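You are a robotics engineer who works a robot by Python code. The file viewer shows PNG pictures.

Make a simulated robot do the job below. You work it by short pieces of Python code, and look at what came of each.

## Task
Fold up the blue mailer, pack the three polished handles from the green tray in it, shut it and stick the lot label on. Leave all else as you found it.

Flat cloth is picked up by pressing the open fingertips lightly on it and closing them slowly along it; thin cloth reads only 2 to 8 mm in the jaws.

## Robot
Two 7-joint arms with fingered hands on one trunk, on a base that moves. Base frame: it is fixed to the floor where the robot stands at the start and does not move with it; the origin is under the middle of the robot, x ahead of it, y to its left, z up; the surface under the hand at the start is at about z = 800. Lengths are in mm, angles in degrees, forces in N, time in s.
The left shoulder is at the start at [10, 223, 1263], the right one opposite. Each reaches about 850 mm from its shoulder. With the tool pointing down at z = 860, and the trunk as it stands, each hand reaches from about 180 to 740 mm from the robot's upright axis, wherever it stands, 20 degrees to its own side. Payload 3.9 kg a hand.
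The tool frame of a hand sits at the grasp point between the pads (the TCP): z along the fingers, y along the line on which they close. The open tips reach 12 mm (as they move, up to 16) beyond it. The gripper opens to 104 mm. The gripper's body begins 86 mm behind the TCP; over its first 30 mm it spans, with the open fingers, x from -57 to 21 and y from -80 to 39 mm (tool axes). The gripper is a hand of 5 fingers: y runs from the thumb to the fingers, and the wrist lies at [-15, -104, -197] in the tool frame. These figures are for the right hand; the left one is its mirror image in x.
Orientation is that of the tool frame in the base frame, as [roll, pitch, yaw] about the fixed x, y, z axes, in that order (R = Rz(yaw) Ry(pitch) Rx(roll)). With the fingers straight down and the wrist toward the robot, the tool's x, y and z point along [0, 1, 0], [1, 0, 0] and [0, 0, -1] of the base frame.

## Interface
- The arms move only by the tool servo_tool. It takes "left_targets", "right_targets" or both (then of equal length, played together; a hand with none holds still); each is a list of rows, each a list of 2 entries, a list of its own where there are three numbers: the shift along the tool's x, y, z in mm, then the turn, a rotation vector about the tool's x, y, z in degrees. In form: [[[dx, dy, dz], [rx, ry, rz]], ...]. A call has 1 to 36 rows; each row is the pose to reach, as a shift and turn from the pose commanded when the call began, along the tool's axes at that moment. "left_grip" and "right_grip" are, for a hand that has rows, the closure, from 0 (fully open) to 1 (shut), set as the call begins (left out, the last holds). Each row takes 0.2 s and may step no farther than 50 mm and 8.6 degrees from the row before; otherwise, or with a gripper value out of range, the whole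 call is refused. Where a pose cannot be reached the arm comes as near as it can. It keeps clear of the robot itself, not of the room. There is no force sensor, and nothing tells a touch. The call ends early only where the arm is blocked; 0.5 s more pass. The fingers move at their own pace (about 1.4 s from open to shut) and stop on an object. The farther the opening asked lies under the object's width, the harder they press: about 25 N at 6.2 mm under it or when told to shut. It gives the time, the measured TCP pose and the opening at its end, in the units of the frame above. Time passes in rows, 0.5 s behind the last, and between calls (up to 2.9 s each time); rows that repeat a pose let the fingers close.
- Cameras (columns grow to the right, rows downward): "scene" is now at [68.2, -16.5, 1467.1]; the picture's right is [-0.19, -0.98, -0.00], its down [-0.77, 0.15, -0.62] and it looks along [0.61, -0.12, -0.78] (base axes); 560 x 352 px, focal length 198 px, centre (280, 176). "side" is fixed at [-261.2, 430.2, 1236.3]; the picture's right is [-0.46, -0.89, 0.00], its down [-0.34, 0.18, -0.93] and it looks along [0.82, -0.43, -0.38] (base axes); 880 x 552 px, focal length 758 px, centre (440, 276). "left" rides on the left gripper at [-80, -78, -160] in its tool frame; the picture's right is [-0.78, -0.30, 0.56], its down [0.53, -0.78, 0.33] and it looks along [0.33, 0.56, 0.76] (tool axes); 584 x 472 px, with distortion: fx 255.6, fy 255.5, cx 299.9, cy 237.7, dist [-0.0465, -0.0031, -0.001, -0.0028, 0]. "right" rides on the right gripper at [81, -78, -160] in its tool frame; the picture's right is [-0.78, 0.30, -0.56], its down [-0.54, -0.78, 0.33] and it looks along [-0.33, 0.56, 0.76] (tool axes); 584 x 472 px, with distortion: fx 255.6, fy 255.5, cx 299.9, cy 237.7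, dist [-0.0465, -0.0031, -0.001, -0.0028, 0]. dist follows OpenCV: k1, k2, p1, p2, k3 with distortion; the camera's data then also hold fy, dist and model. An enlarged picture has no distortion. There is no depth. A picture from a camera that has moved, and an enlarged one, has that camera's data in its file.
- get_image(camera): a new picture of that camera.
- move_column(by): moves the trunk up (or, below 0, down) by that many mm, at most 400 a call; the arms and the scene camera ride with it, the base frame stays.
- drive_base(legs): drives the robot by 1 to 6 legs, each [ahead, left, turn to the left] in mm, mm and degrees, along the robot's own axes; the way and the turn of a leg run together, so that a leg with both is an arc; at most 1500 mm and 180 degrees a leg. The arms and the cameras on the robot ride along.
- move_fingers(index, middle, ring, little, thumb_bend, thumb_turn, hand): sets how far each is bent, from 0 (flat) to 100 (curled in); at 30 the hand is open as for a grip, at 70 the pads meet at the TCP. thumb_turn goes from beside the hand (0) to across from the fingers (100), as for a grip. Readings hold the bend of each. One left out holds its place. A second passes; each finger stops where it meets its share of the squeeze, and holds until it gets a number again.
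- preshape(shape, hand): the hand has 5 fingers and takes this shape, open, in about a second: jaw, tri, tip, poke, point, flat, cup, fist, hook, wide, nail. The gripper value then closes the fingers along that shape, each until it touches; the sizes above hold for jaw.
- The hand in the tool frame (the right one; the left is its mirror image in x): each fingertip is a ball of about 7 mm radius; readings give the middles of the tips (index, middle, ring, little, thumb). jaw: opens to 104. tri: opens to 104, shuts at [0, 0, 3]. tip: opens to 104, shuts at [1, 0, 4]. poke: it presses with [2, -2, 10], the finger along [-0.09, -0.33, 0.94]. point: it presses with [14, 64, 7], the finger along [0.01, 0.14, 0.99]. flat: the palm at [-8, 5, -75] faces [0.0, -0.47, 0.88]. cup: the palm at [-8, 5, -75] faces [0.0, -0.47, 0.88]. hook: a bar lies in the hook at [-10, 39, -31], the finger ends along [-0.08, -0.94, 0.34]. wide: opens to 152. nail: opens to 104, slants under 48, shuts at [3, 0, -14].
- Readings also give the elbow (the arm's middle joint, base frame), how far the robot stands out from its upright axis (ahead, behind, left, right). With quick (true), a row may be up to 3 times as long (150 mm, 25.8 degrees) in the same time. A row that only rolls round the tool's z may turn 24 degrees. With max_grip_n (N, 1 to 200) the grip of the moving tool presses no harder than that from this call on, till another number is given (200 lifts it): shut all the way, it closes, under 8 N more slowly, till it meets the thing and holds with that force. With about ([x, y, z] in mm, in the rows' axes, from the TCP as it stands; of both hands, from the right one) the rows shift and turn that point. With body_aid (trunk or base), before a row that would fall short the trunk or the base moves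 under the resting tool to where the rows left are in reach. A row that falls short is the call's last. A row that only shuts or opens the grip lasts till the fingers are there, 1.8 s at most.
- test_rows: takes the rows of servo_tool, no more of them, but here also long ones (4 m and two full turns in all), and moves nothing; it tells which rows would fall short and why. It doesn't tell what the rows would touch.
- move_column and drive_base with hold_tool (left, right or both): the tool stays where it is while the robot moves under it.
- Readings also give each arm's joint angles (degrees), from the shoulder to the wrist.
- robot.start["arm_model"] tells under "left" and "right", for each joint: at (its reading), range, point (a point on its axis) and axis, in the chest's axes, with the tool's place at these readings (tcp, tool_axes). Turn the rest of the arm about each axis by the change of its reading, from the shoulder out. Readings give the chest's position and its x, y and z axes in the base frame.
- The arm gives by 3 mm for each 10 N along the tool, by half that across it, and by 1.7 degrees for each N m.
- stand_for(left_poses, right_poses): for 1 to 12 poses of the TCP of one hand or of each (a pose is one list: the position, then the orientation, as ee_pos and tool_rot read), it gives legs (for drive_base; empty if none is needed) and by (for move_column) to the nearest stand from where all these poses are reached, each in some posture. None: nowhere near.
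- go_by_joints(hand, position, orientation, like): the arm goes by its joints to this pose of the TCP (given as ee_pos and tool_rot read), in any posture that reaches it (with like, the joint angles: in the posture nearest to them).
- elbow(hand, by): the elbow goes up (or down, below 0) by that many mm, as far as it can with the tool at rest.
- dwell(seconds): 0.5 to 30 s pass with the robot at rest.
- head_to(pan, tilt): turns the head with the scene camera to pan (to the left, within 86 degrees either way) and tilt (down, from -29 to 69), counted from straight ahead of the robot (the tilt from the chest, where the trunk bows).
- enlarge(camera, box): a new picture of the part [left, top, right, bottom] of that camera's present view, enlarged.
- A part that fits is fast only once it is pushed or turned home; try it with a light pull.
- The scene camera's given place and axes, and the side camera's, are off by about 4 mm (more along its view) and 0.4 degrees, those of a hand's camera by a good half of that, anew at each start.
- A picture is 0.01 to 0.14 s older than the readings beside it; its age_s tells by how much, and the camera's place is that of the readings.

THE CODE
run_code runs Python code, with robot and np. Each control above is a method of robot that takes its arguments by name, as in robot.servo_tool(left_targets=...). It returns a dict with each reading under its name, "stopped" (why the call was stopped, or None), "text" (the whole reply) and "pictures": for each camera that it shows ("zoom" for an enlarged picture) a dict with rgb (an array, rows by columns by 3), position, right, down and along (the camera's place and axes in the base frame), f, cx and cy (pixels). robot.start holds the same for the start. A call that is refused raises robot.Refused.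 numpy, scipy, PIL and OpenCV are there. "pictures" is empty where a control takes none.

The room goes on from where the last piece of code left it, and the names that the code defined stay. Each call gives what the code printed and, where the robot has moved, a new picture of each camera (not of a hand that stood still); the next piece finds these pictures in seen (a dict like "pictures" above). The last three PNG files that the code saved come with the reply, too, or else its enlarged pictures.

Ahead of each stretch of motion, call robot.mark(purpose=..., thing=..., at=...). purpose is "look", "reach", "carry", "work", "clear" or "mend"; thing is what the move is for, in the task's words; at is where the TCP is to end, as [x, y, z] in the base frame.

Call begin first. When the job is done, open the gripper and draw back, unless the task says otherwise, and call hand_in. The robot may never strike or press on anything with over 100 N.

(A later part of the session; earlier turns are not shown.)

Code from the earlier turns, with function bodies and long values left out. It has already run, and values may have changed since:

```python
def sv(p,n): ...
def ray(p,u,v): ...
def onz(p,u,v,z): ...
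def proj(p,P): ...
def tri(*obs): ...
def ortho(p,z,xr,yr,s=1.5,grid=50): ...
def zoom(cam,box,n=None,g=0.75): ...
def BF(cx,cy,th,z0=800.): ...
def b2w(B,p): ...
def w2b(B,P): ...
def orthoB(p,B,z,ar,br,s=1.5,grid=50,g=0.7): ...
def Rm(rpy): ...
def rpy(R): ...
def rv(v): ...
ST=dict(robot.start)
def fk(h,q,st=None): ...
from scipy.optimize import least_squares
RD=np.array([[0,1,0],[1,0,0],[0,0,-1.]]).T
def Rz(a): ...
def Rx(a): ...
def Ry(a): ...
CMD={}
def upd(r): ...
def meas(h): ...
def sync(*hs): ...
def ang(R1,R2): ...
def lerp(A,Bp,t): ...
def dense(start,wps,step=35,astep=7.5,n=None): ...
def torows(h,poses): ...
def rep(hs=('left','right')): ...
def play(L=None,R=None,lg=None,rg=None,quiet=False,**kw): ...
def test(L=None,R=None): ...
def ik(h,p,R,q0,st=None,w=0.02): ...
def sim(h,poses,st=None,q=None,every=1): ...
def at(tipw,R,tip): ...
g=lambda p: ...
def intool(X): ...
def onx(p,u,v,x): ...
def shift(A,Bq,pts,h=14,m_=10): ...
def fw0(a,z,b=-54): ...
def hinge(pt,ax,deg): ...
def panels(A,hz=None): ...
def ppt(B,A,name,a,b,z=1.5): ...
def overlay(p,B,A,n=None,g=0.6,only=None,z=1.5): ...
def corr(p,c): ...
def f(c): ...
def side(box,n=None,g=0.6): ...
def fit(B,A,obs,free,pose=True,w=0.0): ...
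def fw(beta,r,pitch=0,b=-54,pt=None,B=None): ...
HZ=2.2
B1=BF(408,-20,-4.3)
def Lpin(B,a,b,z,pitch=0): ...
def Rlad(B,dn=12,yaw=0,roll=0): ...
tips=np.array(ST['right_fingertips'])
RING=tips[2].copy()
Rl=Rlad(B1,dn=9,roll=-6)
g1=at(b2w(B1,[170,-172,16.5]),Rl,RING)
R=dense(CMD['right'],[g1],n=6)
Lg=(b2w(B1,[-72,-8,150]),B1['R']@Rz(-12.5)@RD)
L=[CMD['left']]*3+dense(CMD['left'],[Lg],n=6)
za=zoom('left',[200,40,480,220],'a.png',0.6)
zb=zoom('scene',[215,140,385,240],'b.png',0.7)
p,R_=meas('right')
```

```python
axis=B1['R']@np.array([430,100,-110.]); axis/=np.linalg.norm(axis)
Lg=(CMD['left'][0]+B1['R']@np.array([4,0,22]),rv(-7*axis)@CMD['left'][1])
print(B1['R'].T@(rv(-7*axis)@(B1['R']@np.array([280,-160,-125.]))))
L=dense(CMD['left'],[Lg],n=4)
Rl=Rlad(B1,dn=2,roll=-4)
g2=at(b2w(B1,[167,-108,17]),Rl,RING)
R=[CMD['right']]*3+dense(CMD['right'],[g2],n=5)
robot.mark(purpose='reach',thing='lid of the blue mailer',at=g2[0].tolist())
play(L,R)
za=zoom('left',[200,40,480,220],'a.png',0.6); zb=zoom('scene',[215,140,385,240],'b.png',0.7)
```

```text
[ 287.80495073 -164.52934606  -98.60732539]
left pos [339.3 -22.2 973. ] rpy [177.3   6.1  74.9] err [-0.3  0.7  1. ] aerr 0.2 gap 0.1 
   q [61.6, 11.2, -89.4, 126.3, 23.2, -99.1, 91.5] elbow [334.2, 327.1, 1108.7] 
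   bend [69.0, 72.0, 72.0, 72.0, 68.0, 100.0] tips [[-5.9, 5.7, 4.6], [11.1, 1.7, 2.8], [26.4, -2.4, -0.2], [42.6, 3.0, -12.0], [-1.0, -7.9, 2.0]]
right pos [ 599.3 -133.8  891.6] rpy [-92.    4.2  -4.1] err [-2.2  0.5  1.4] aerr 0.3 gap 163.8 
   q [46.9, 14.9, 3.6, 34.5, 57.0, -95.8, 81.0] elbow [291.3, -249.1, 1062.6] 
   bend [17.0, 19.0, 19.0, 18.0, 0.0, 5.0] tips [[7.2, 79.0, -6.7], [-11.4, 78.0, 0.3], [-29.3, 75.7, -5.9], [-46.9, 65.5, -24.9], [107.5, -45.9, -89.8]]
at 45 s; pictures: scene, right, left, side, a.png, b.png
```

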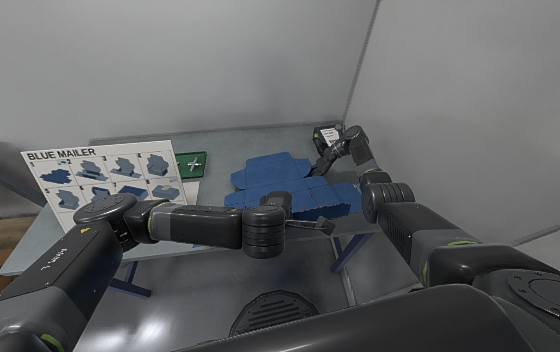

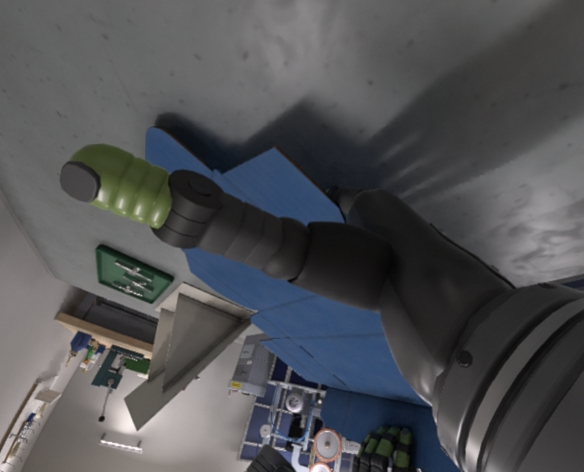

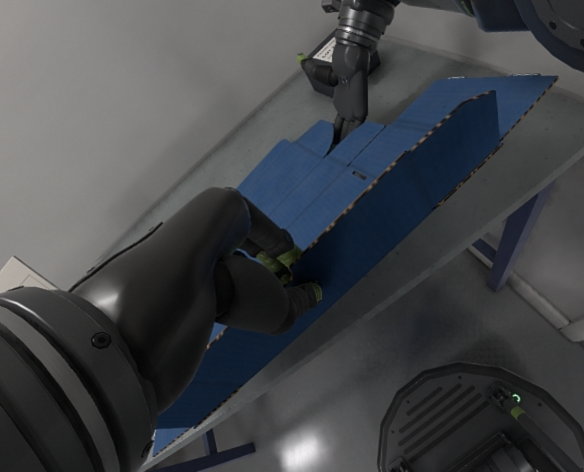

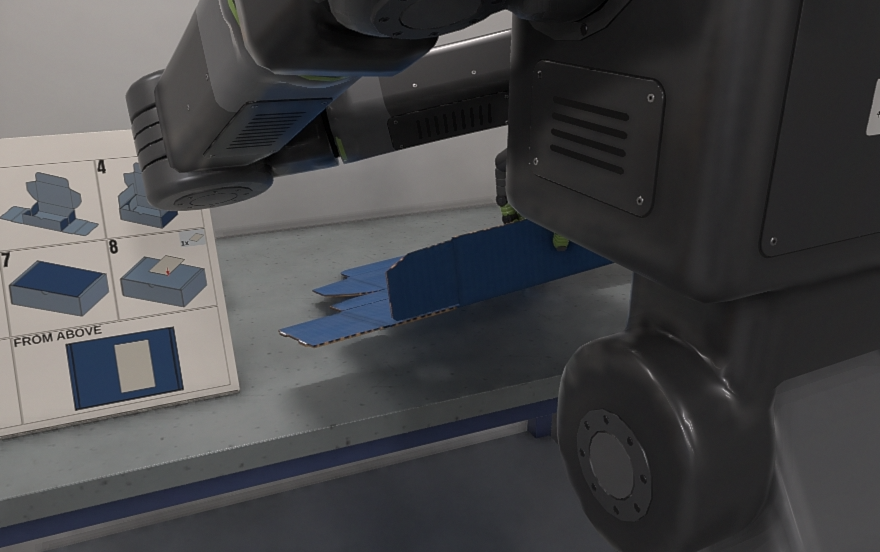

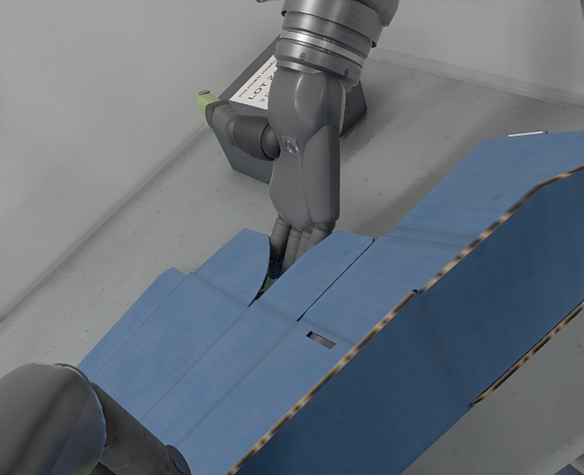

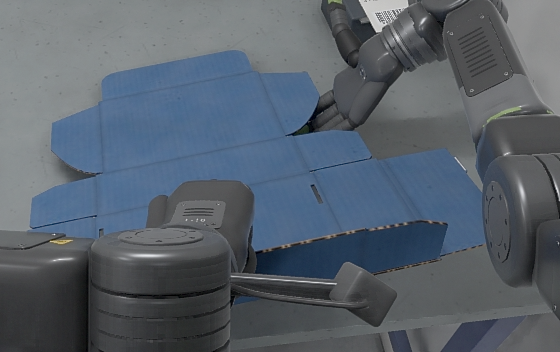

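```python
for n,a,b in [('notch apex',(250,305),(285,135)),('ear corner',(335,231),(355,131)),('flap far corner',(245,229),(307,71))]:
    X,e=tri((za,*a),(zb,*b)); print(n,w2b(B1,X).round(1),e)
RLp=B1['R']@Rz(-11)@RD
L=dense(CMD['left'],[(b2w(B1,[-71,-8,140]),RLp),(b2w(B1,[-73,-8,80]),RLp),(b2w(B1,[-75,-8,47]),RLp)],step=20,astep=4)
robot.mark(purpose='carry',thing='blue mailer',at=L[-1][0].tolist())
play(L); rep(['right'])
za=zoom('left',[200,20,480,220],'a.png',0.6); zb=zoom('scene',[215,140,385,250],'b.png',0.7); zc=side([250,230,560,420],'c.png')
```

```text
notch apex [ 156.2 -102.6   61.6] [1.9, 1.9]
ear corner [ 137.9 -179.5   79.1] [1.7, 1.7]
flap far corner [ 281.6 -158.1   33. ] [1.1, 1.1]
left pos [332.8 -21.4 848. ] rpy [179.7  -0.4  74.8] err [0.2 1.  1. ] aerr 0.5 gap 0.1 
   q [54.3, 9.0, -102.5, 111.8, 13.2, -90.1, 92.8] elbow [309.0, 315.3, 1067.9] 
   bend [70.0, 72.0, 72.0, 72.0, 68.0, 100.0] tips [[-6.8, 2.9, 3.4], [10.6, 1.4, 3.4], [28.3, -1.6, -0.1], [42.6, 3.0, -12.0], [-1.4, -10.0, 2.9]]
right pos [ 599.4 -133.8  890.9] rpy [-92.    4.1  -3.9] err [-2.1  0.5  0.7] aerr 0.4 gap 160.5 
   q [46.6, 14.9, 3.6, 35.5, 57.1, -96.1, 81.5] elbow [288.3, -248.9, 1059.1] 
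   bend [27.0, 19.0, 19.0, 12.0, 0.0, 5.0] tips [[4.8, 65.1, -0.5], [-11.4, 78.0, 0.3], [-29.3, 75.7, -5.9], [-48.3, 67.3, -27.9], [107.5, -45.9, -89.8]]
at 47 s; pictures: scene, right, left, side, a.png, b.png, c.png
```

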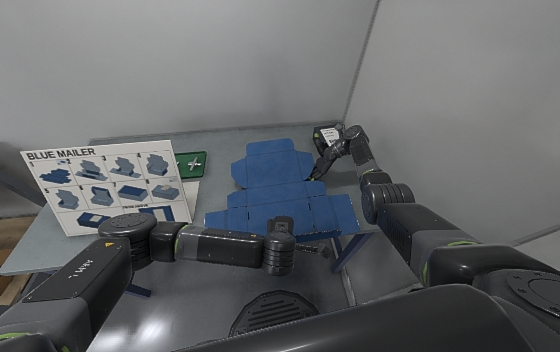

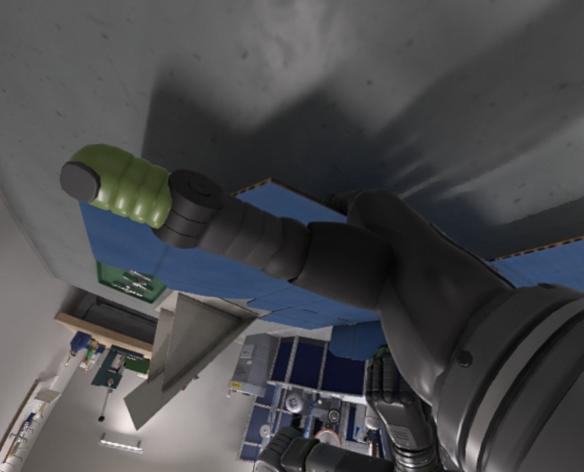

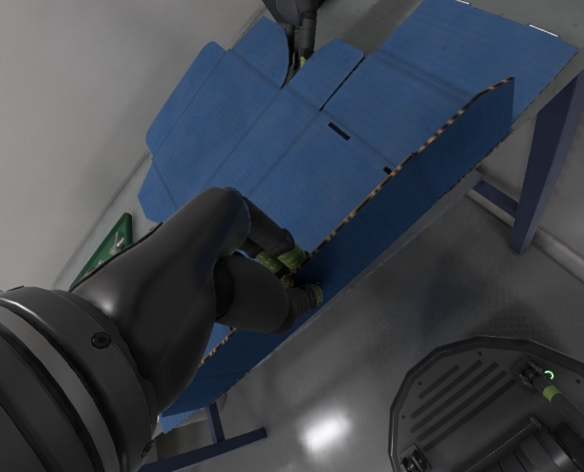

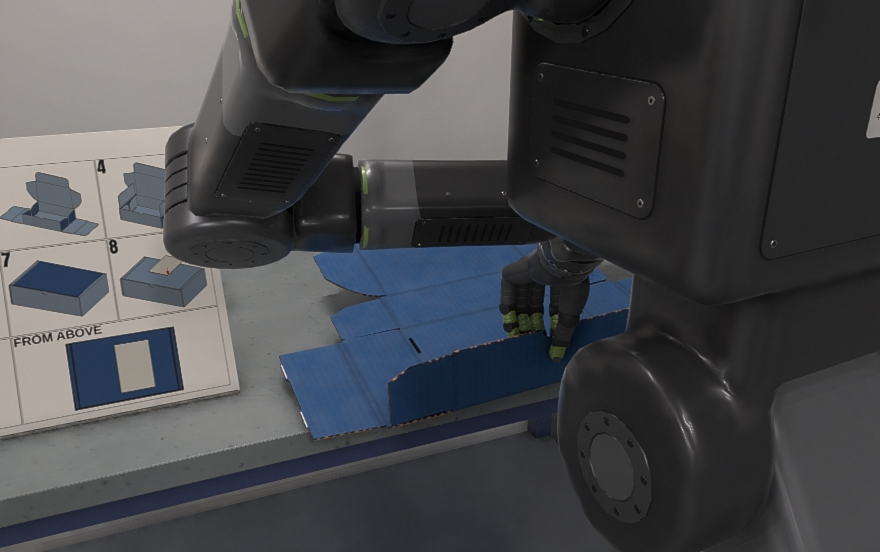

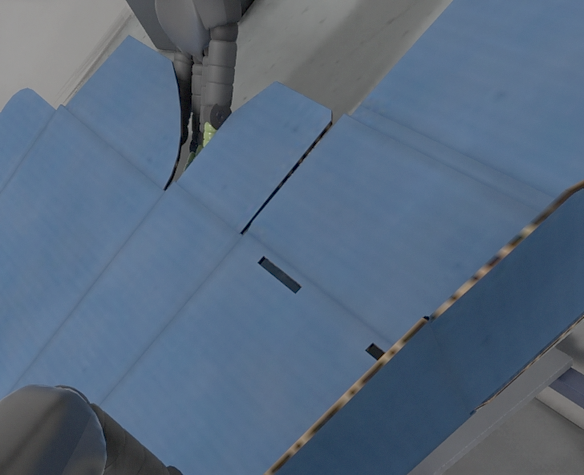

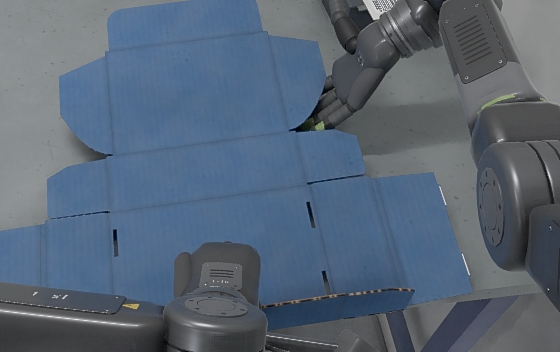

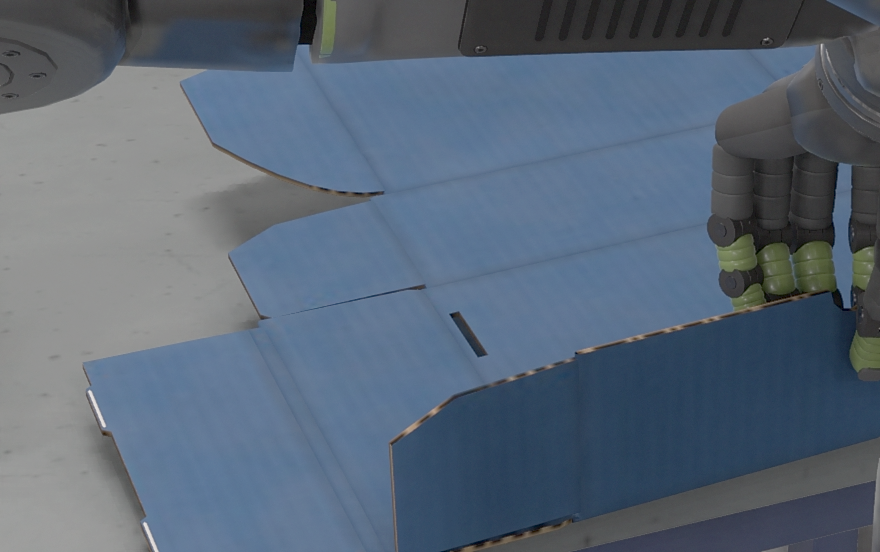

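```python
def fit6(B,A,obs,free,w=1e-3):
    def un(x):
        A2=dict(A); A2.update(dict(zip(free,x[6:])))
        B2=BF(B['o'][0]+x[0],B['o'][1]+x[1],B['th']+x[2],800+x[3]); B2['R']=B2['R']@Ry(x[4])@Rx(x[5]); return B2,A2
    def f(x):
        B2,A2=un(x); r=[]
        for p,name,pt,uv in obs:
            W=ppt(B2,A2,name,*pt); d=np.linalg.norm(W-np.array(p['position']))
            r.append((proj(p,W)-uv)*d/p['f'])
        return np.r_[np.concatenate(r),x[:6]*w]
    s=least_squares(f,np.r_[np.zeros(6),[A.get(k,0) for k in free]]); B2,A2=un(s.x)
    print('B',B2['o'].round(1),round(B2['th'],2),'pitch/roll',s.x[4:6].round(1),{k:round(float(v),1) for k,v in A2.items()},'res mm',s.fun[:-6].round(1).tolist())
    return B2,A2
obs=[(za,'base',(56,-111.5,3),(261,260)),(za,'base',(24,-111.5,3),(298,290)),(za,'base',(78,-114,3),(243,233)),(za,'B',(149,-107,3),(165,190)),(za,'eBr',(129,-187,3),(276,82)),(za,'flr',(269,-168.5,3),(129,36)),
(zb,'base',(78,-114,3),(307,184)),(zb,'base',(78,114,3),(110,212)),(zb,'B',(149,-107,3),(290,131)),(zb,'B',(149,107,3),(110,155)),(zb,'Ir',(71,-264.5,3),(433,172)),(zb,'Ir',(-71,-264.5,3),(472,292)),
(zc,'Il',(71,264.5,3),(84,362)),(zc,'base',(78,114,3),(425,287)),(zc,'B',(149,107,3),(384,193)),(zc,'eBl',(129,187,3),(229,254)),(zc,'fll',(269,168.5,3),(180,83)),(zc,'F',(-148,114.5,1.5),(577,354))]
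Bt,A=fit6(B1,{'F':89},obs,['F','B','lid','eBr','flr','Sl','Sr'])
p,R_=meas('right')
for t in ST['right_fingertips']: print(w2b(BF(*Bt['o'][:2],Bt['th']),p+R_@np.array(t)).round(1))
```

```text
B [406.7 -22.4 814.7] -2.9 pitch/roll [-10.5  -2.5] {'F': 99.3, 'B': 0.8, 'lid': 0.4, 'eBr': 1.0, 'flr': 2.8, 'Sl': 3.1, 'Sr': -1.1} res mm [-0.4, -0.3, 0.8, 0.5, -2.4, 1.9, -1.7, 0.9, -0.5, 0.2, -1.4, 1.1, 0.2, -0.1, 3.0, -0.6, -0.7, -0.4, 5.3, -0.4, 0.5, 0.7, 1.4, 1.7, -0.7, 0.0, 1.4, -0.8, 0.3, -0.4, -0.8, 0.3, -1.3, -0.1, -0.0, 0.0]
[ 198.2 -104.3   25.7]
[ 181.1 -103.7   14. ]
[ 163.3 -109.5   17.7]
[ 144.7 -130.8   28.2]
[ 307.3 -191.6  132.1]
at 47 s; pictures: none, as the robot has not moved
```

```python
B2=BF(407.5,-22.4,-2.9)
RLp=B2['R']@Rz(-11)@RD
g_=(b2w(B2,[-42,-4,7.5]),RLp)
L=dense(CMD['left'],[(b2w(B2,[-72,-6,48]),RLp)],n=4)+dense((b2w(B2,[-72,-6,48]),RLp),[(b2w(B2,[-43,-4,36]),RLp)],n=4)+dense((b2w(B2,[-43,-4,36]),RLp),[g_],n=5)
robot.mark(purpose='work',thing='base of the blue mailer',at=g_[0].tolist())
play(L,lg=0.0); rep(['right'])
za=zoom('left',[200,0,480,220],'a.png',0.6); zb=zoom('scene',[215,130,385,250],'b.png',0.7); zc=side([250,230,580,440],'c.png')
```

```text
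left pos [365.5 -23.1 812.5] rpy [179.    0.   76.1] err [0.1 1.2 5. ] aerr 1.0 gap 97.8 
   q [52.9, 9.0, -102.8, 102.5, 11.2, -82.0, 92.3] elbow [303.8, 312.1, 1062.0] 
   bend [30.0, 30.0, 30.0, 30.0, 34.0, 97.0] tips [[-6.5, 57.9, 3.0], [10.8, 58.6, 3.4], [28.1, 60.1, -0.1], [42.8, 56.5, -19.0], [-1.5, -57.8, 3.0]]
right pos [ 599.1 -133.8  891. ] rpy [-91.8   3.8  -3.9] err [-2.4  0.5  0.8] aerr 0.5 gap 161.2 
   q [46.7, 14.9, 3.7, 35.1, 57.2, -96.0, 81.0] elbow [286.5, -251.3, 1060.1] 
   bend [21.0, 19.0, 19.0, 13.0, 0.0, 5.0] tips [[9.4, 71.5, -2.9], [-11.4, 78.0, 0.3], [-29.3, 75.7, -5.9], [-46.6, 68.0, -27.7], [107.5, -45.9, -89.8]]
at 50 s; pictures: scene, left, side, a.png, b.png, c.png
```

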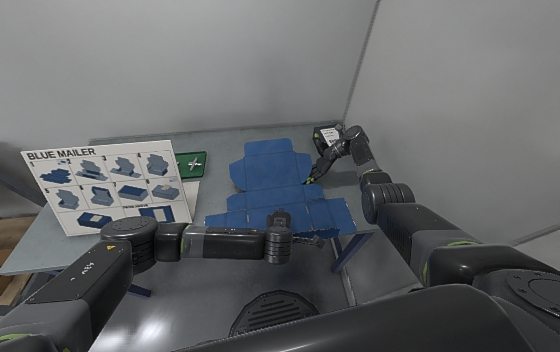

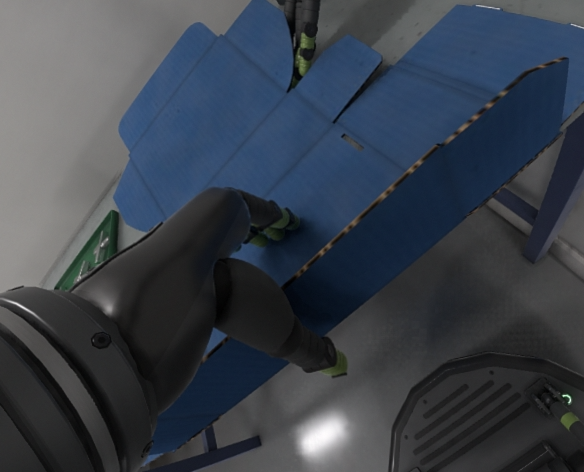

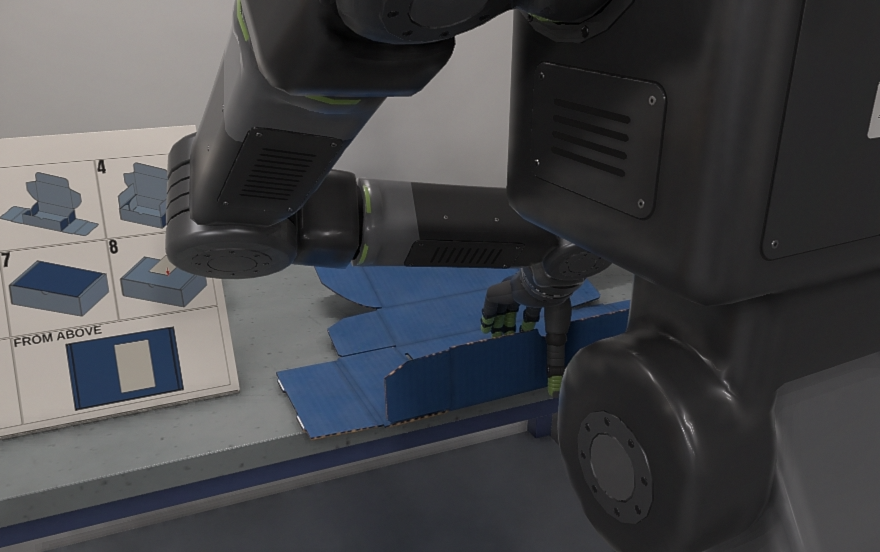

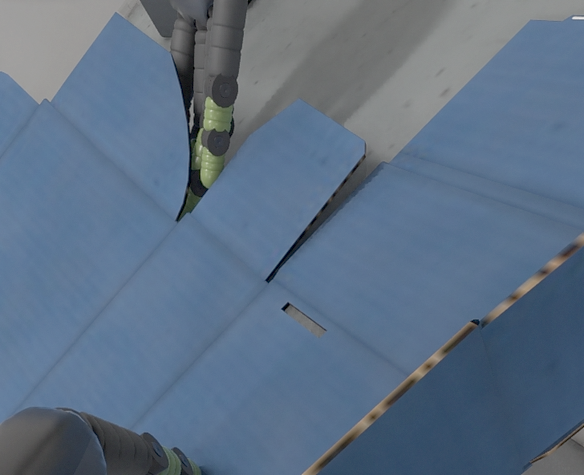

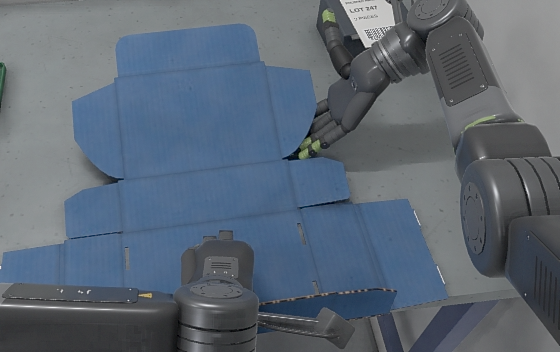

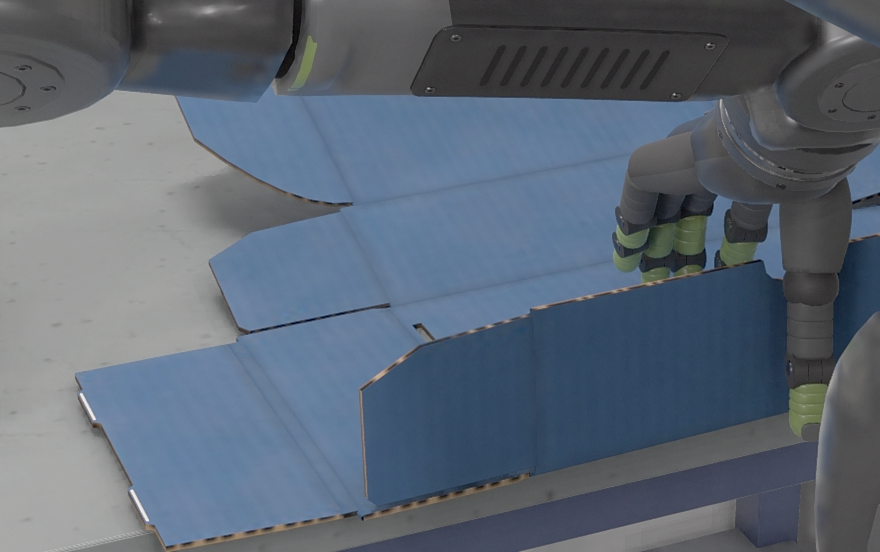

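```python
obs=[(za,'base',(56,-111.5,3),(285,305)),(za,'base',(24,-111.5,3),(324,333)),(za,'base',(78,-114,3),(268,281)),(za,'B',(149,-107,3),(177,220)),(za,'eBr',(129,-187,3),(299,99)),(za,'flr',(269,-168.5,3),(116,12)),(za,'Ir',(71,-264.5,3),(531,20)),
(zb,'base',(78,-114,3),(297,208)),(zb,'base',(78,114,3),(123,231)),(zb,'B',(149,-107,3),(281,159)),(zb,'B',(149,107,3),(124,180)),(zb,'Ir',(71,-264.5,3),(409,199)),(zb,'Ir',(-71,-264.5,3),(447,298)),(zb,'lid',(297,-107,3),(264,60)),(zb,'lid',(297,107,3),(115,77)),
(zc,'Il',(71,264.5,3),(76,373)),(zc,'Il',(-71,264.5,3),(168,546)),(zc,'base',(78,114,3),(389,304)),(zc,'B',(149,107,3),(352,204)),(zc,'eBl',(129,187,3),(210,260)),(zc,'F',(-148,114.5,1.5),(532,310))]
B2,A=fit(B2,{'F':89,'B':20},obs,['F','B','lid','eBr','flr'])
def inpanel(B,A,name,P):
    T=panels(A)[name][0]; return (np.linalg.inv(T)@np.r_[w2b(B,P),1])[:3]
p,R_=meas('right')
for t in ST['right_fingertips']: print(w2b(B2,p+R_@np.array(t)).round(1),inpanel(B2,A,'B',p+R_@np.array(t)).round(1))
zoom('left',[265,20,335,110],'a.png',0.5); zoom('scene',[295,165,335,192],'b.png',0.6)
```

```text
B [409.2 -17.7] -2.58 {'F': 92.0, 'B': 17.7, 'lid': 3.6, 'eBr': 9.7, 'flr': 12.8} res mm [-0.4, 0.2, -0.4, 0.7, -1.9, 1.8, -0.7, 1.6, 0.3, -0.2, 0.1, -0.1, -1.6, 0.9, 0.4, 0.6, 2.4, 0.3, 2.2, -0.3, 2.1, -2.4, -1.6, -0.9, 3.0, 0.3, 1.6, 0.8, 1.3, -0.6, -0.9, 2.7, -1.2, 2.3, 1.1, 0.1, 0.2, -0.2, -1.4, 0.4, 0.5, -0.5]
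[ 199.4 -112.6   19.2] [ 198.8 -112.6  -18.9]
[ 178.3 -109.2   14. ] [ 177.1 -109.2  -17.5]
[ 160.5 -114.9   17.6] [ 161.2 -114.9   -8.6]
[ 143.3 -136.    27.1] [ 147.7 -136.     5.7]
[ 303.3 -198.2  132.5] [ 332.1 -198.2   57.5]
at 50 s; pictures: a.png, b.png
```

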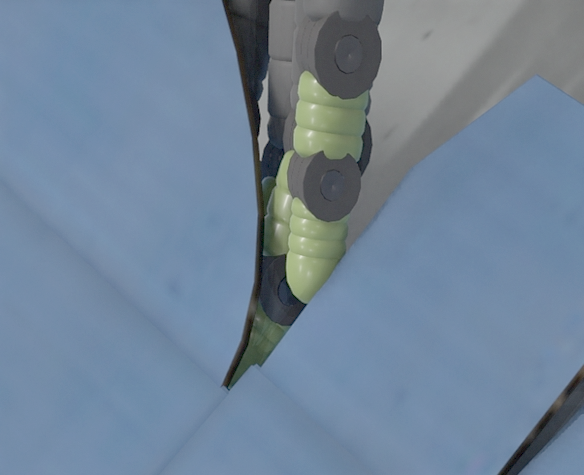

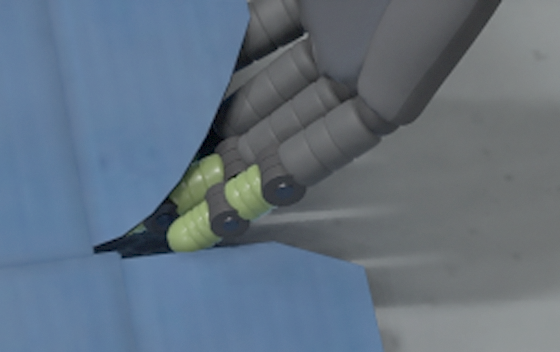

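```python
LITp=np.array([-46.9,66.5,-26.])
def bw(th,r,b,nrm,roll,dn=2,B=None,pt=None):
    B=B or B2; t=np.radians(th)
    a=76.5+r*np.cos(t)-(nrm-HZ)*np.sin(t); z=HZ+r*np.sin(t)+(nrm-HZ)*np.cos(t)
    return at(b2w(B,[a,b,z]),Rlad(B,dn=dn,roll=roll),LITp if pt is None else pt)
print(bw(17.7,71,-136,5.7,-4)[0]-CMD['right'][0])
W=[bw(26,71,-136,2,12),bw(35,68,-134,-3,27),bw(50,60,-130,-5,33),bw(65,57,-120,-6,32),bw(78,56,-109,-6,28)]
W2=[bw(95,56,-98,-6,22),bw(115,56,-92,-6,15),bw(140,56,-90,-6,10)]
R=dense(CMD['right'],W,step=9,astep=6)
sim('right',R+W2,every=3); test(R=R+W2)
robot.mark(purpose='work',thing='back wall of the blue mailer',at=R[-1][0].tolist())
play(R=R); rep(['left'])
za=zoom('left',[200,0,480,220],'a.png',0.6); zb=zoom('scene',[215,110,385,250],'b.png',0.7)
```

```text
[-2.84313028  0.20833697 -0.97882106]
0 tcp [ 594. -134.  895.] q [ 43.  15.   5.  42.  58. -95.  80.] e 0.0 0.0 elb [ 275. -250. 1046.] wr [ 565. -326. 1006.]
3 tcp [ 573. -133.  909.] q [ 32.  15.   8.  61.  61. -93.  76.] e 0.0 0.0 elb [ 228. -249. 1005.] wr [ 522. -324. 1013.]
6 tcp [ 549. -129.  918.] q [ 22.  13.  11.  75.  63. -88.  69.] e 0.0 0.0 elb [ 184. -243.  977.] wr [ 475. -320. 1009.]
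9 tcp [ 526. -122.  926.] q [ 17.  12.  13.  84.  64. -87.  68.] e 0.0 0.0 elb [ 155. -237.  963.] wr [ 445. -312. 1011.]
12 tcp [ 512. -103.  935.] q [ 16.  11.  11.  89.  62. -90.  76.] e 0.0 0.0 elb [ 149. -230.  959.] wr [ 438. -294. 1026.]
15 tcp [480. -83. 917.] q [ 15.  10.   9.  90.  61. -99.  91.] e 0.0 0.0 elb [ 146. -225.  957.] wr [ 437. -274. 1024.]
every row is in reach
right fingertips at the last pose, as now bent (base frame): [[498.0, -89.0, 849.0], [481.0, -85.0, 839.0], [462.0, -91.0, 839.0], [442.0, -110.0, 844.0], [571.0, -175.0, 985.0]]
right pos [ 510.2 -107.3  938.6] rpy [-93.8 -30.   -1.7] err [-2.1 -4.1  3.4] aerr 2.5 gap 161.6 
   q [15.0, 11.6, 11.1, 91.2, 61.7, -89.3, 75.3] elbow [146.7, -235.8, 963.2] 
   bend [20.0, 19.0, 19.0, 10.0, 0.0, 5.0] tips [[8.7, 71.6, -3.0], [-11.4, 78.0, 0.3], [-29.3, 75.7, -5.9], [-45.2, 70.1, -29.7], [107.5, -45.9, -89.8]]
left pos [364.2 -23.6 812.7] rpy [178.7  -0.2  76.3] err [-1.2  0.7  5.2] aerr 1.3 gap 94.6 
   q [52.8, 9.0, -103.0, 102.6, 10.9, -82.2, 92.5] elbow [303.8, 312.1, 1062.0] 
   bend [30.0, 29.0, 30.0, 30.0, 38.0, 97.0] tips [[-6.5, 57.9, 3.0], [10.7, 60.4, 4.3], [28.1, 60.1, -0.1], [42.8, 56.5, -19.0], [-0.4, -57.5, 1.1]]
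at 54 s; pictures: scene, right, left, side, a.png, b.png
```

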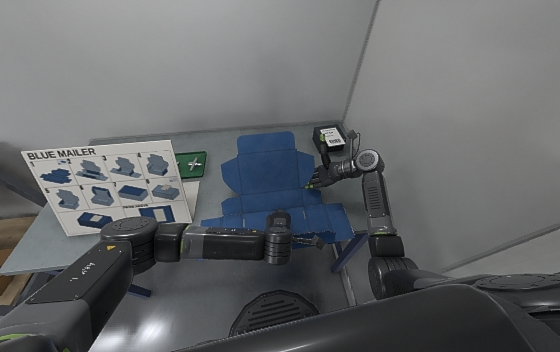

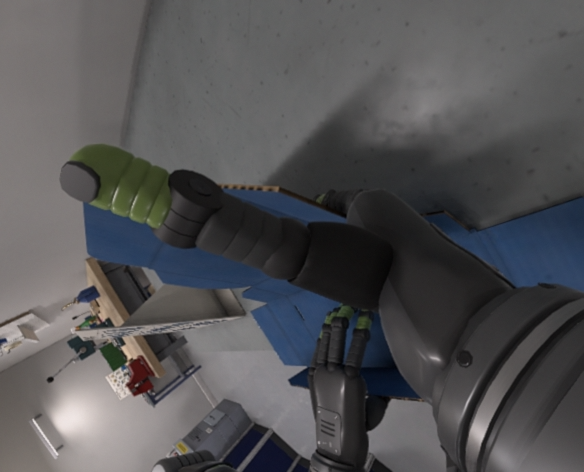

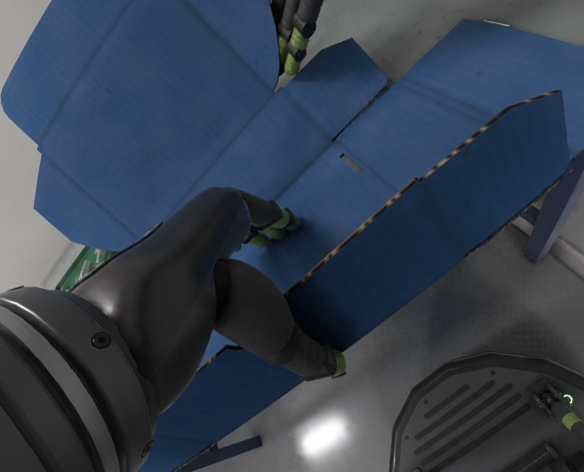

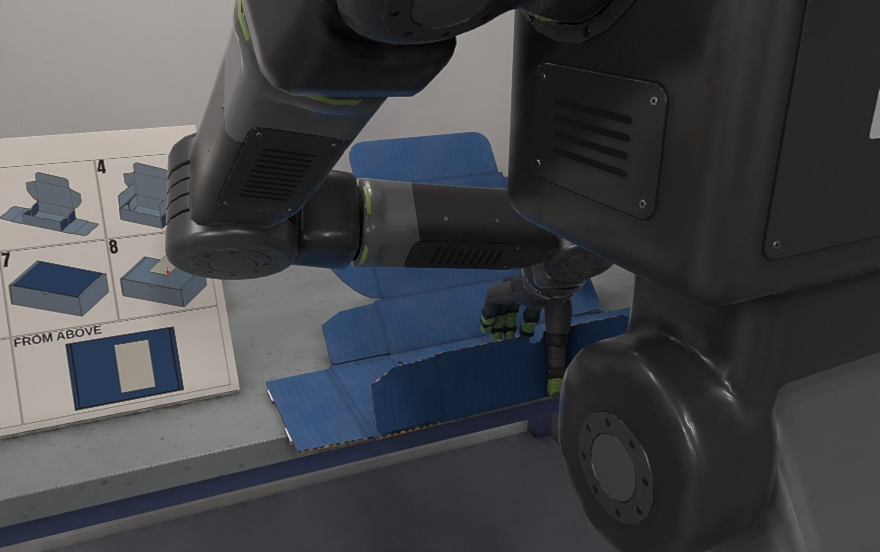

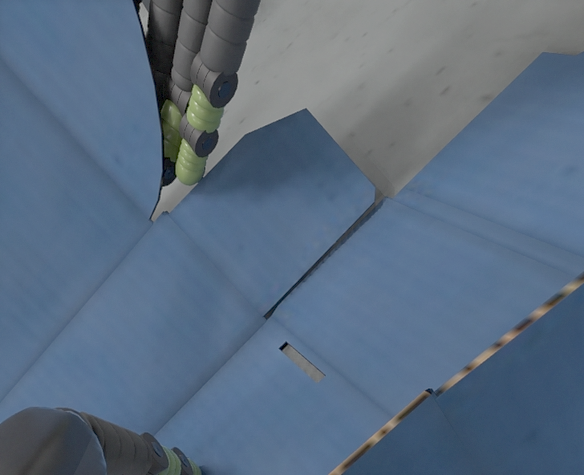

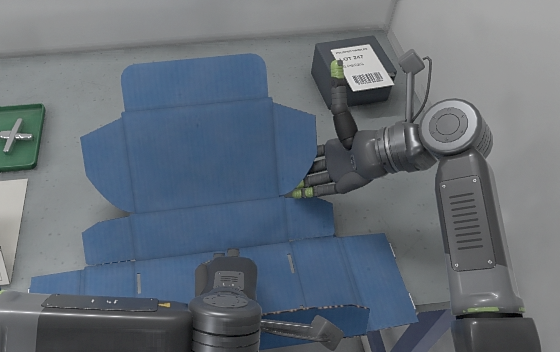

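```python
zc=side([250,230,580,460],'c.png')
obs=[(za,'base',(56,-111.5,3),(283,345)),(za,'base',(24,-111.5,3),(321,379)),(za,'base',(78,-114,3),(266,318)),(za,'B',(149,-107,3),(151,219)),(za,'eBr',(129,-187,3),(306,109)),(za,'eBr',(142,-162,3),(246,134)),(za,'Ir',(71,-264.5,3),(543,52)),
(zb,'base',(78,-114,3),(288,243)),(zb,'base',(78,114,3),(135,260)),(zb,'B',(149,107,3),(133,212)),(zb,'Ir',(71,-264.5,3),(385,234)),(zb,'Ir',(-71,-264.5,3),(417,321)),(zb,'lid',(297,-107,3),(272,97)),(zb,'lid',(297,107,3),(121,112)),(zb,'flr',(269,-168.5,3),(316,115)),(zb,'Il',(71,264.5,3),(32,279))]
B3,A=fit(B2,{'F':89,'B':45},obs,['B','lid','eBr','flr'])
Bt,At=fit6(B3,A,obs,['B','lid','eBr','flr'])
p,R_=meas('right')
for t in ST['right_fingertips']: print(w2b(B3,p+R_@np.array(t)).round(1),inpanel(B3,A,'B',p+R_@np.array(t)).round(1),inpanel(B3,A,'lid',p+R_@np.array(t)).round(1))
p,R_=meas('left')
for t in ST['left_fingertips']: print(w2b(B3,p+R_@np.array(t)).round(1))
zoom('left',[255,20,335,110],'a.png',0.5); zoom('scene',[290,165,340,197],'b.png',0.6)
```

```text
B [ 3.905e+02 -1.000e-01] -3.18 {'F': 89.0, 'B': 45.6, 'lid': 4.9, 'eBr': 0.8, 'flr': 23.6} res mm [-0.7, 0.2, 0.2, 0.5, -2.2, 1.5, -1.4, 0.6, -0.5, 0.0, -1.6, -0.1, -1.2, 0.3, -0.7, -2.1, 2.6, 0.8, 3.8, 2.1, -0.9, -0.6, 3.1, 2.9, 0.2, 1.1, 1.4, 0.9, -0.1, -0.1, 0.1, -1.8]
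B [389.8  -0.  801.3] -3.09 pitch/roll [0.3 0.2] {'F': 89.0, 'B': 45.4, 'lid': 5.4, 'eBr': 0.9, 'flr': 24.3} res mm [-0.8, 0.0, 0.1, 0.2, -2.3, 1.5, -1.5, 0.5, -0.5, 0.0, -1.6, -0.1, -1.0, 0.4, -0.6, -2.0, 2.3, 0.9, 3.7, 2.0, -0.9, -0.5, 3.6, 2.7, 0.4, 1.0, 1.5, 0.6, -0.1, -0.1, -0.7, -1.6]
[ 168.8 -107.1   81.3] [ 197.6 -107.1   -8.5] [ 196.5 -107.1  -12.7]
[ 154.7 -104.5   65.5] [ 176.4 -104.5   -9.4] [ 175.3 -104.5  -11.8]
[ 138.  -111.    58.9] [ 160.  -111.    -2.1] [ 159.6 -111.    -3.1]
[ 121.2 -134.8   57.1] [ 147.  -134.8    8.7] [ 147.6 -134.8    8.7]
[ 194.9 -185.2  237.2] [ 327.3 -185.2   82. ] [ 333.4 -185.2   66.3]
[ 30.9 -41.9  11. ]
[ 36.5 -25.5   9.8]
[39.3 -8.3 14.3]
[38.   6.8 33.1]
[-81.5 -14.9  10.3]
at 58 s; pictures: c.png, a.png, b.png
```

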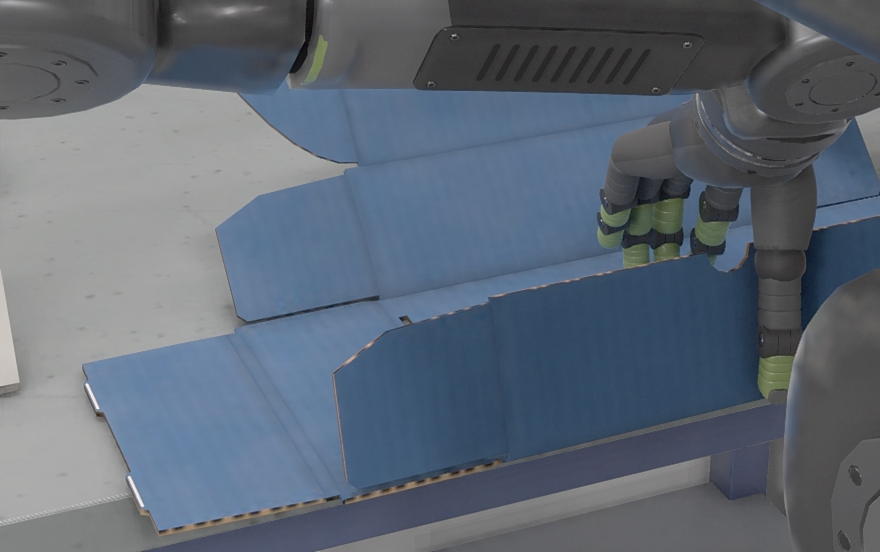

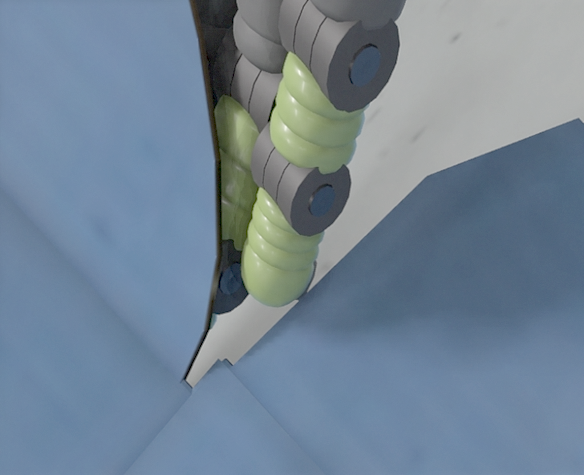

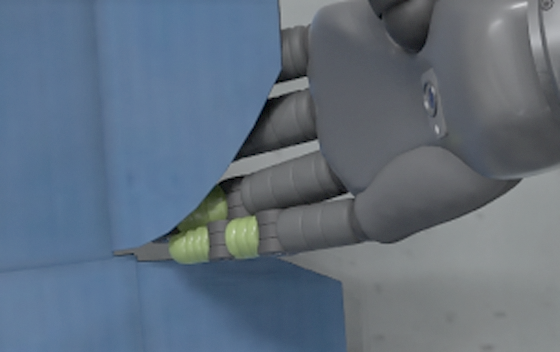

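```python
B2=B3
W=[bw(47,79,-139,8,34,pt=np.array([-46,68,-28.]))]
robot.mark(purpose='mend',thing='back wall of the blue mailer',at=W[-1][0].tolist())
play(R=dense(CMD['right'],W,n=2))
r=upd(robot.move_fingers(index=33,middle=33,ring=33,little=14,hand='right')); rep(['right'])
za=zoom('left',[200,0,480,220],'a.png',0.6); zb=zoom('scene',[215,110,385,250],'b.png',0.7); zoom('left',[245,10,335,110],'c.png',0.5)
```

```text
right pos [ 508.6 -115.3  945.8] rpy [-92.3 -34.   -3. ] err [-2.5  0.3  0.6] aerr 0.2 gap 161.1 
   q [13.5, 11.6, 13.1, 92.3, 63.8, -87.7, 71.7] elbow [140.5, -236.6, 955.9] 
   bend [22.0, 19.0, 19.0, 10.0, 0.0, 5.0] tips [[8.9, 70.9, -2.6], [-11.4, 78.0, 0.3], [-30.0, 75.9, -6.2], [-45.8, 71.4, -29.7], [107.5, -45.9, -89.8]]
right pos [ 509.  -115.   945.8] rpy [-92.5 -34.1  -2.8] err [-2.1  0.6  0.6] aerr 0.4 gap 160.0 
   q [13.4, 11.6, 13.1, 92.5, 63.7, -87.5, 71.7] elbow [137.4, -233.3, 954.1] 
   bend [27.0, 35.0, 35.0, 13.0, 0.0, 5.0] tips [[5.9, 64.4, -0.2], [-11.0, 52.3, 4.4], [-28.0, 53.2, 1.7], [-48.4, 69.4, -27.7], [107.5, -45.9, -89.8]]
at 61 s; pictures: scene, right, side, a.png, b.png, c.png
```

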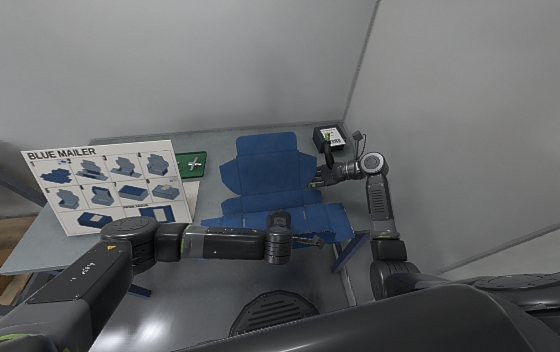

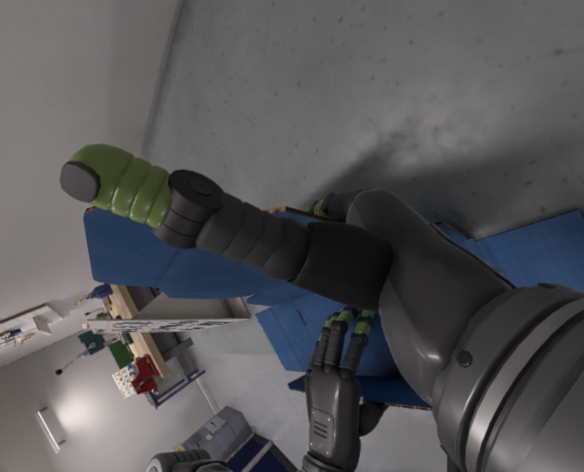

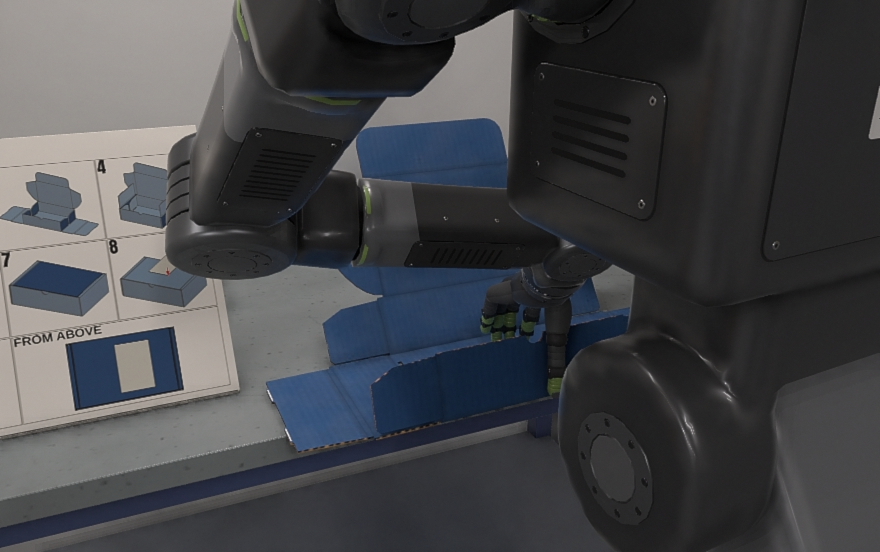

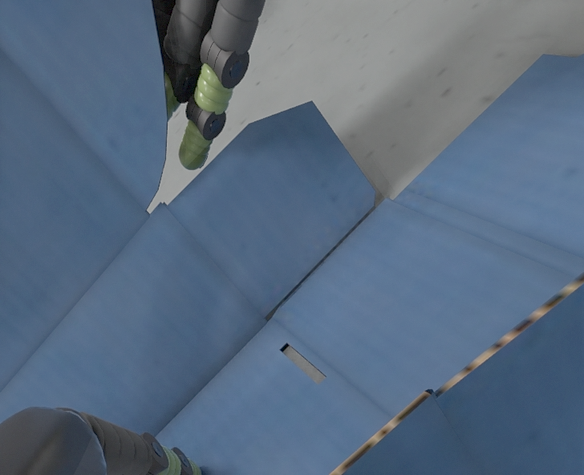

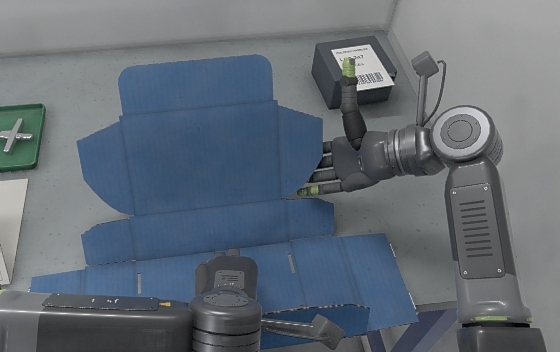

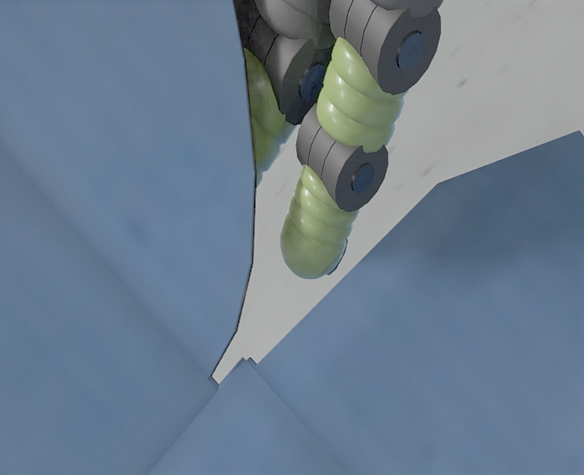

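```python
obs=[(za,'base',(56,-111.5,3),(285,346)),(za,'base',(24,-111.5,3),(323,380)),(za,'base',(78,-114,3),(268,319)),(za,'B',(149,-107,3),(148,212)),(za,'eBr',(129,-187,3),(311,101)),(za,'eBr',(142,-162,3),(248,124)),(za,'Ir',(71,-264.5,3),(544,54)),
(zb,'base',(78,-114,3),(289,243)),(zb,'base',(78,114,3),(135,260)),(zb,'B',(149,107,3),(133,215)),(zb,'Ir',(71,-264.5,3),(385,234)),(zb,'Ir',(-71,-264.5,3),(417,321)),(zb,'lid',(297,-107,3),(277,100)),(zb,'lid',(297,107,3),(119,117)),(zb,'flr',(269,-168.5,3),(321,119)),(zb,'Il',(71,264.5,3),(32,279))]
B3,A=fit(B3,A,obs,['B','lid','eBr','flr'])
p,R_=meas('right')
for t in ST['right_fingertips']: print(w2b(B3,p+R_@np.array(t)).round(1),inpanel(B3,A,'B',p+R_@np.array(t)).round(1),inpanel(B3,A,'lid',p+R_@np.array(t)).round(1))
```

```text
B [390.6  -0.7] -2.98 {'F': 89.0, 'B': 56.7, 'lid': 0.4, 'eBr': 2.9, 'flr': 24.6} res mm [-0.7, 1.3, 0.3, 1.5, -2.3, 2.8, -0.6, 2.5, 0.7, -0.1, -0.4, 0.7, -2.0, 1.8, -1.4, -2.6, 3.7, 0.8, 3.7, 2.2, -0.4, -1.6, 4.1, 1.6, -0.2, -0.2, 1.8, -1.7, 1.3, 0.8, 1.3, -1.3]
[ 165.1 -110.9   95.8] [ 203.4 -110.9  -20.5] [ 203.3 -110.9  -20.8]
[ 144.5 -105.8   96.2] [ 192.4 -105.8   -3. ] [ 192.3 -105.8   -3.3]
[ 130.8 -108.6   86. ] [ 176.4 -108.6    2.8] [ 176.4 -108.6    2.6]
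[ 122.4 -138.7   62.3] [ 151.9 -138.7   -3.2] [ 151.8 -138.7   -3.2]
[ 185.6 -195.5  247.3] [ 341.2 -195.5   45.6] [ 341.5 -195.5   44.4]
at 61 s; pictures: none, as the robot has not moved
```

```python
B2=B3
robot.mark(purpose='work',thing='back wall of the blue mailer',at=bw(92,55,-104,-7,12)[0].tolist())
r=upd(robot.move_fingers(index=50,middle=52,ring=52,little=12,hand='right')); rep(['right'])
tp=np.array(ST['right_fingertips']); LITp=tp[3].copy()
p,R_=meas('right')
print([w2b(B2,p+R_@t).round(0).tolist() for t in tp])
za=zoom('left',[200,0,480,220],'a.png',0.6); zb=zoom('scene',[215,110,385,250],'b.png',0.7)
```

```text
right pos [ 508.8 -115.1  945.3] rpy [-92.4 -34.1  -3. ] err [-2.3  0.5  0.1] aerr 0.3 gap 143.9 
   q [13.4, 11.6, 13.1, 92.4, 63.7, -87.6, 71.7] elbow [137.4, -233.3, 954.1] 
   bend [50.0, 56.0, 41.0, 11.0, 0.0, 5.0] tips [[5.9, 33.2, 3.8], [-9.6, 25.4, 4.6], [-28.2, 44.0, 3.3], [-48.9, 69.9, -28.6], [107.5, -45.9, -89.8]]
[[148.0, -106.0, 121.0], [130.0, -105.0, 119.0], [125.0, -107.0, 93.0], [122.0, -140.0, 61.0], [185.0, -196.0, 247.0]]
at 63 s; pictures: scene, right, side, a.png, b.png
```

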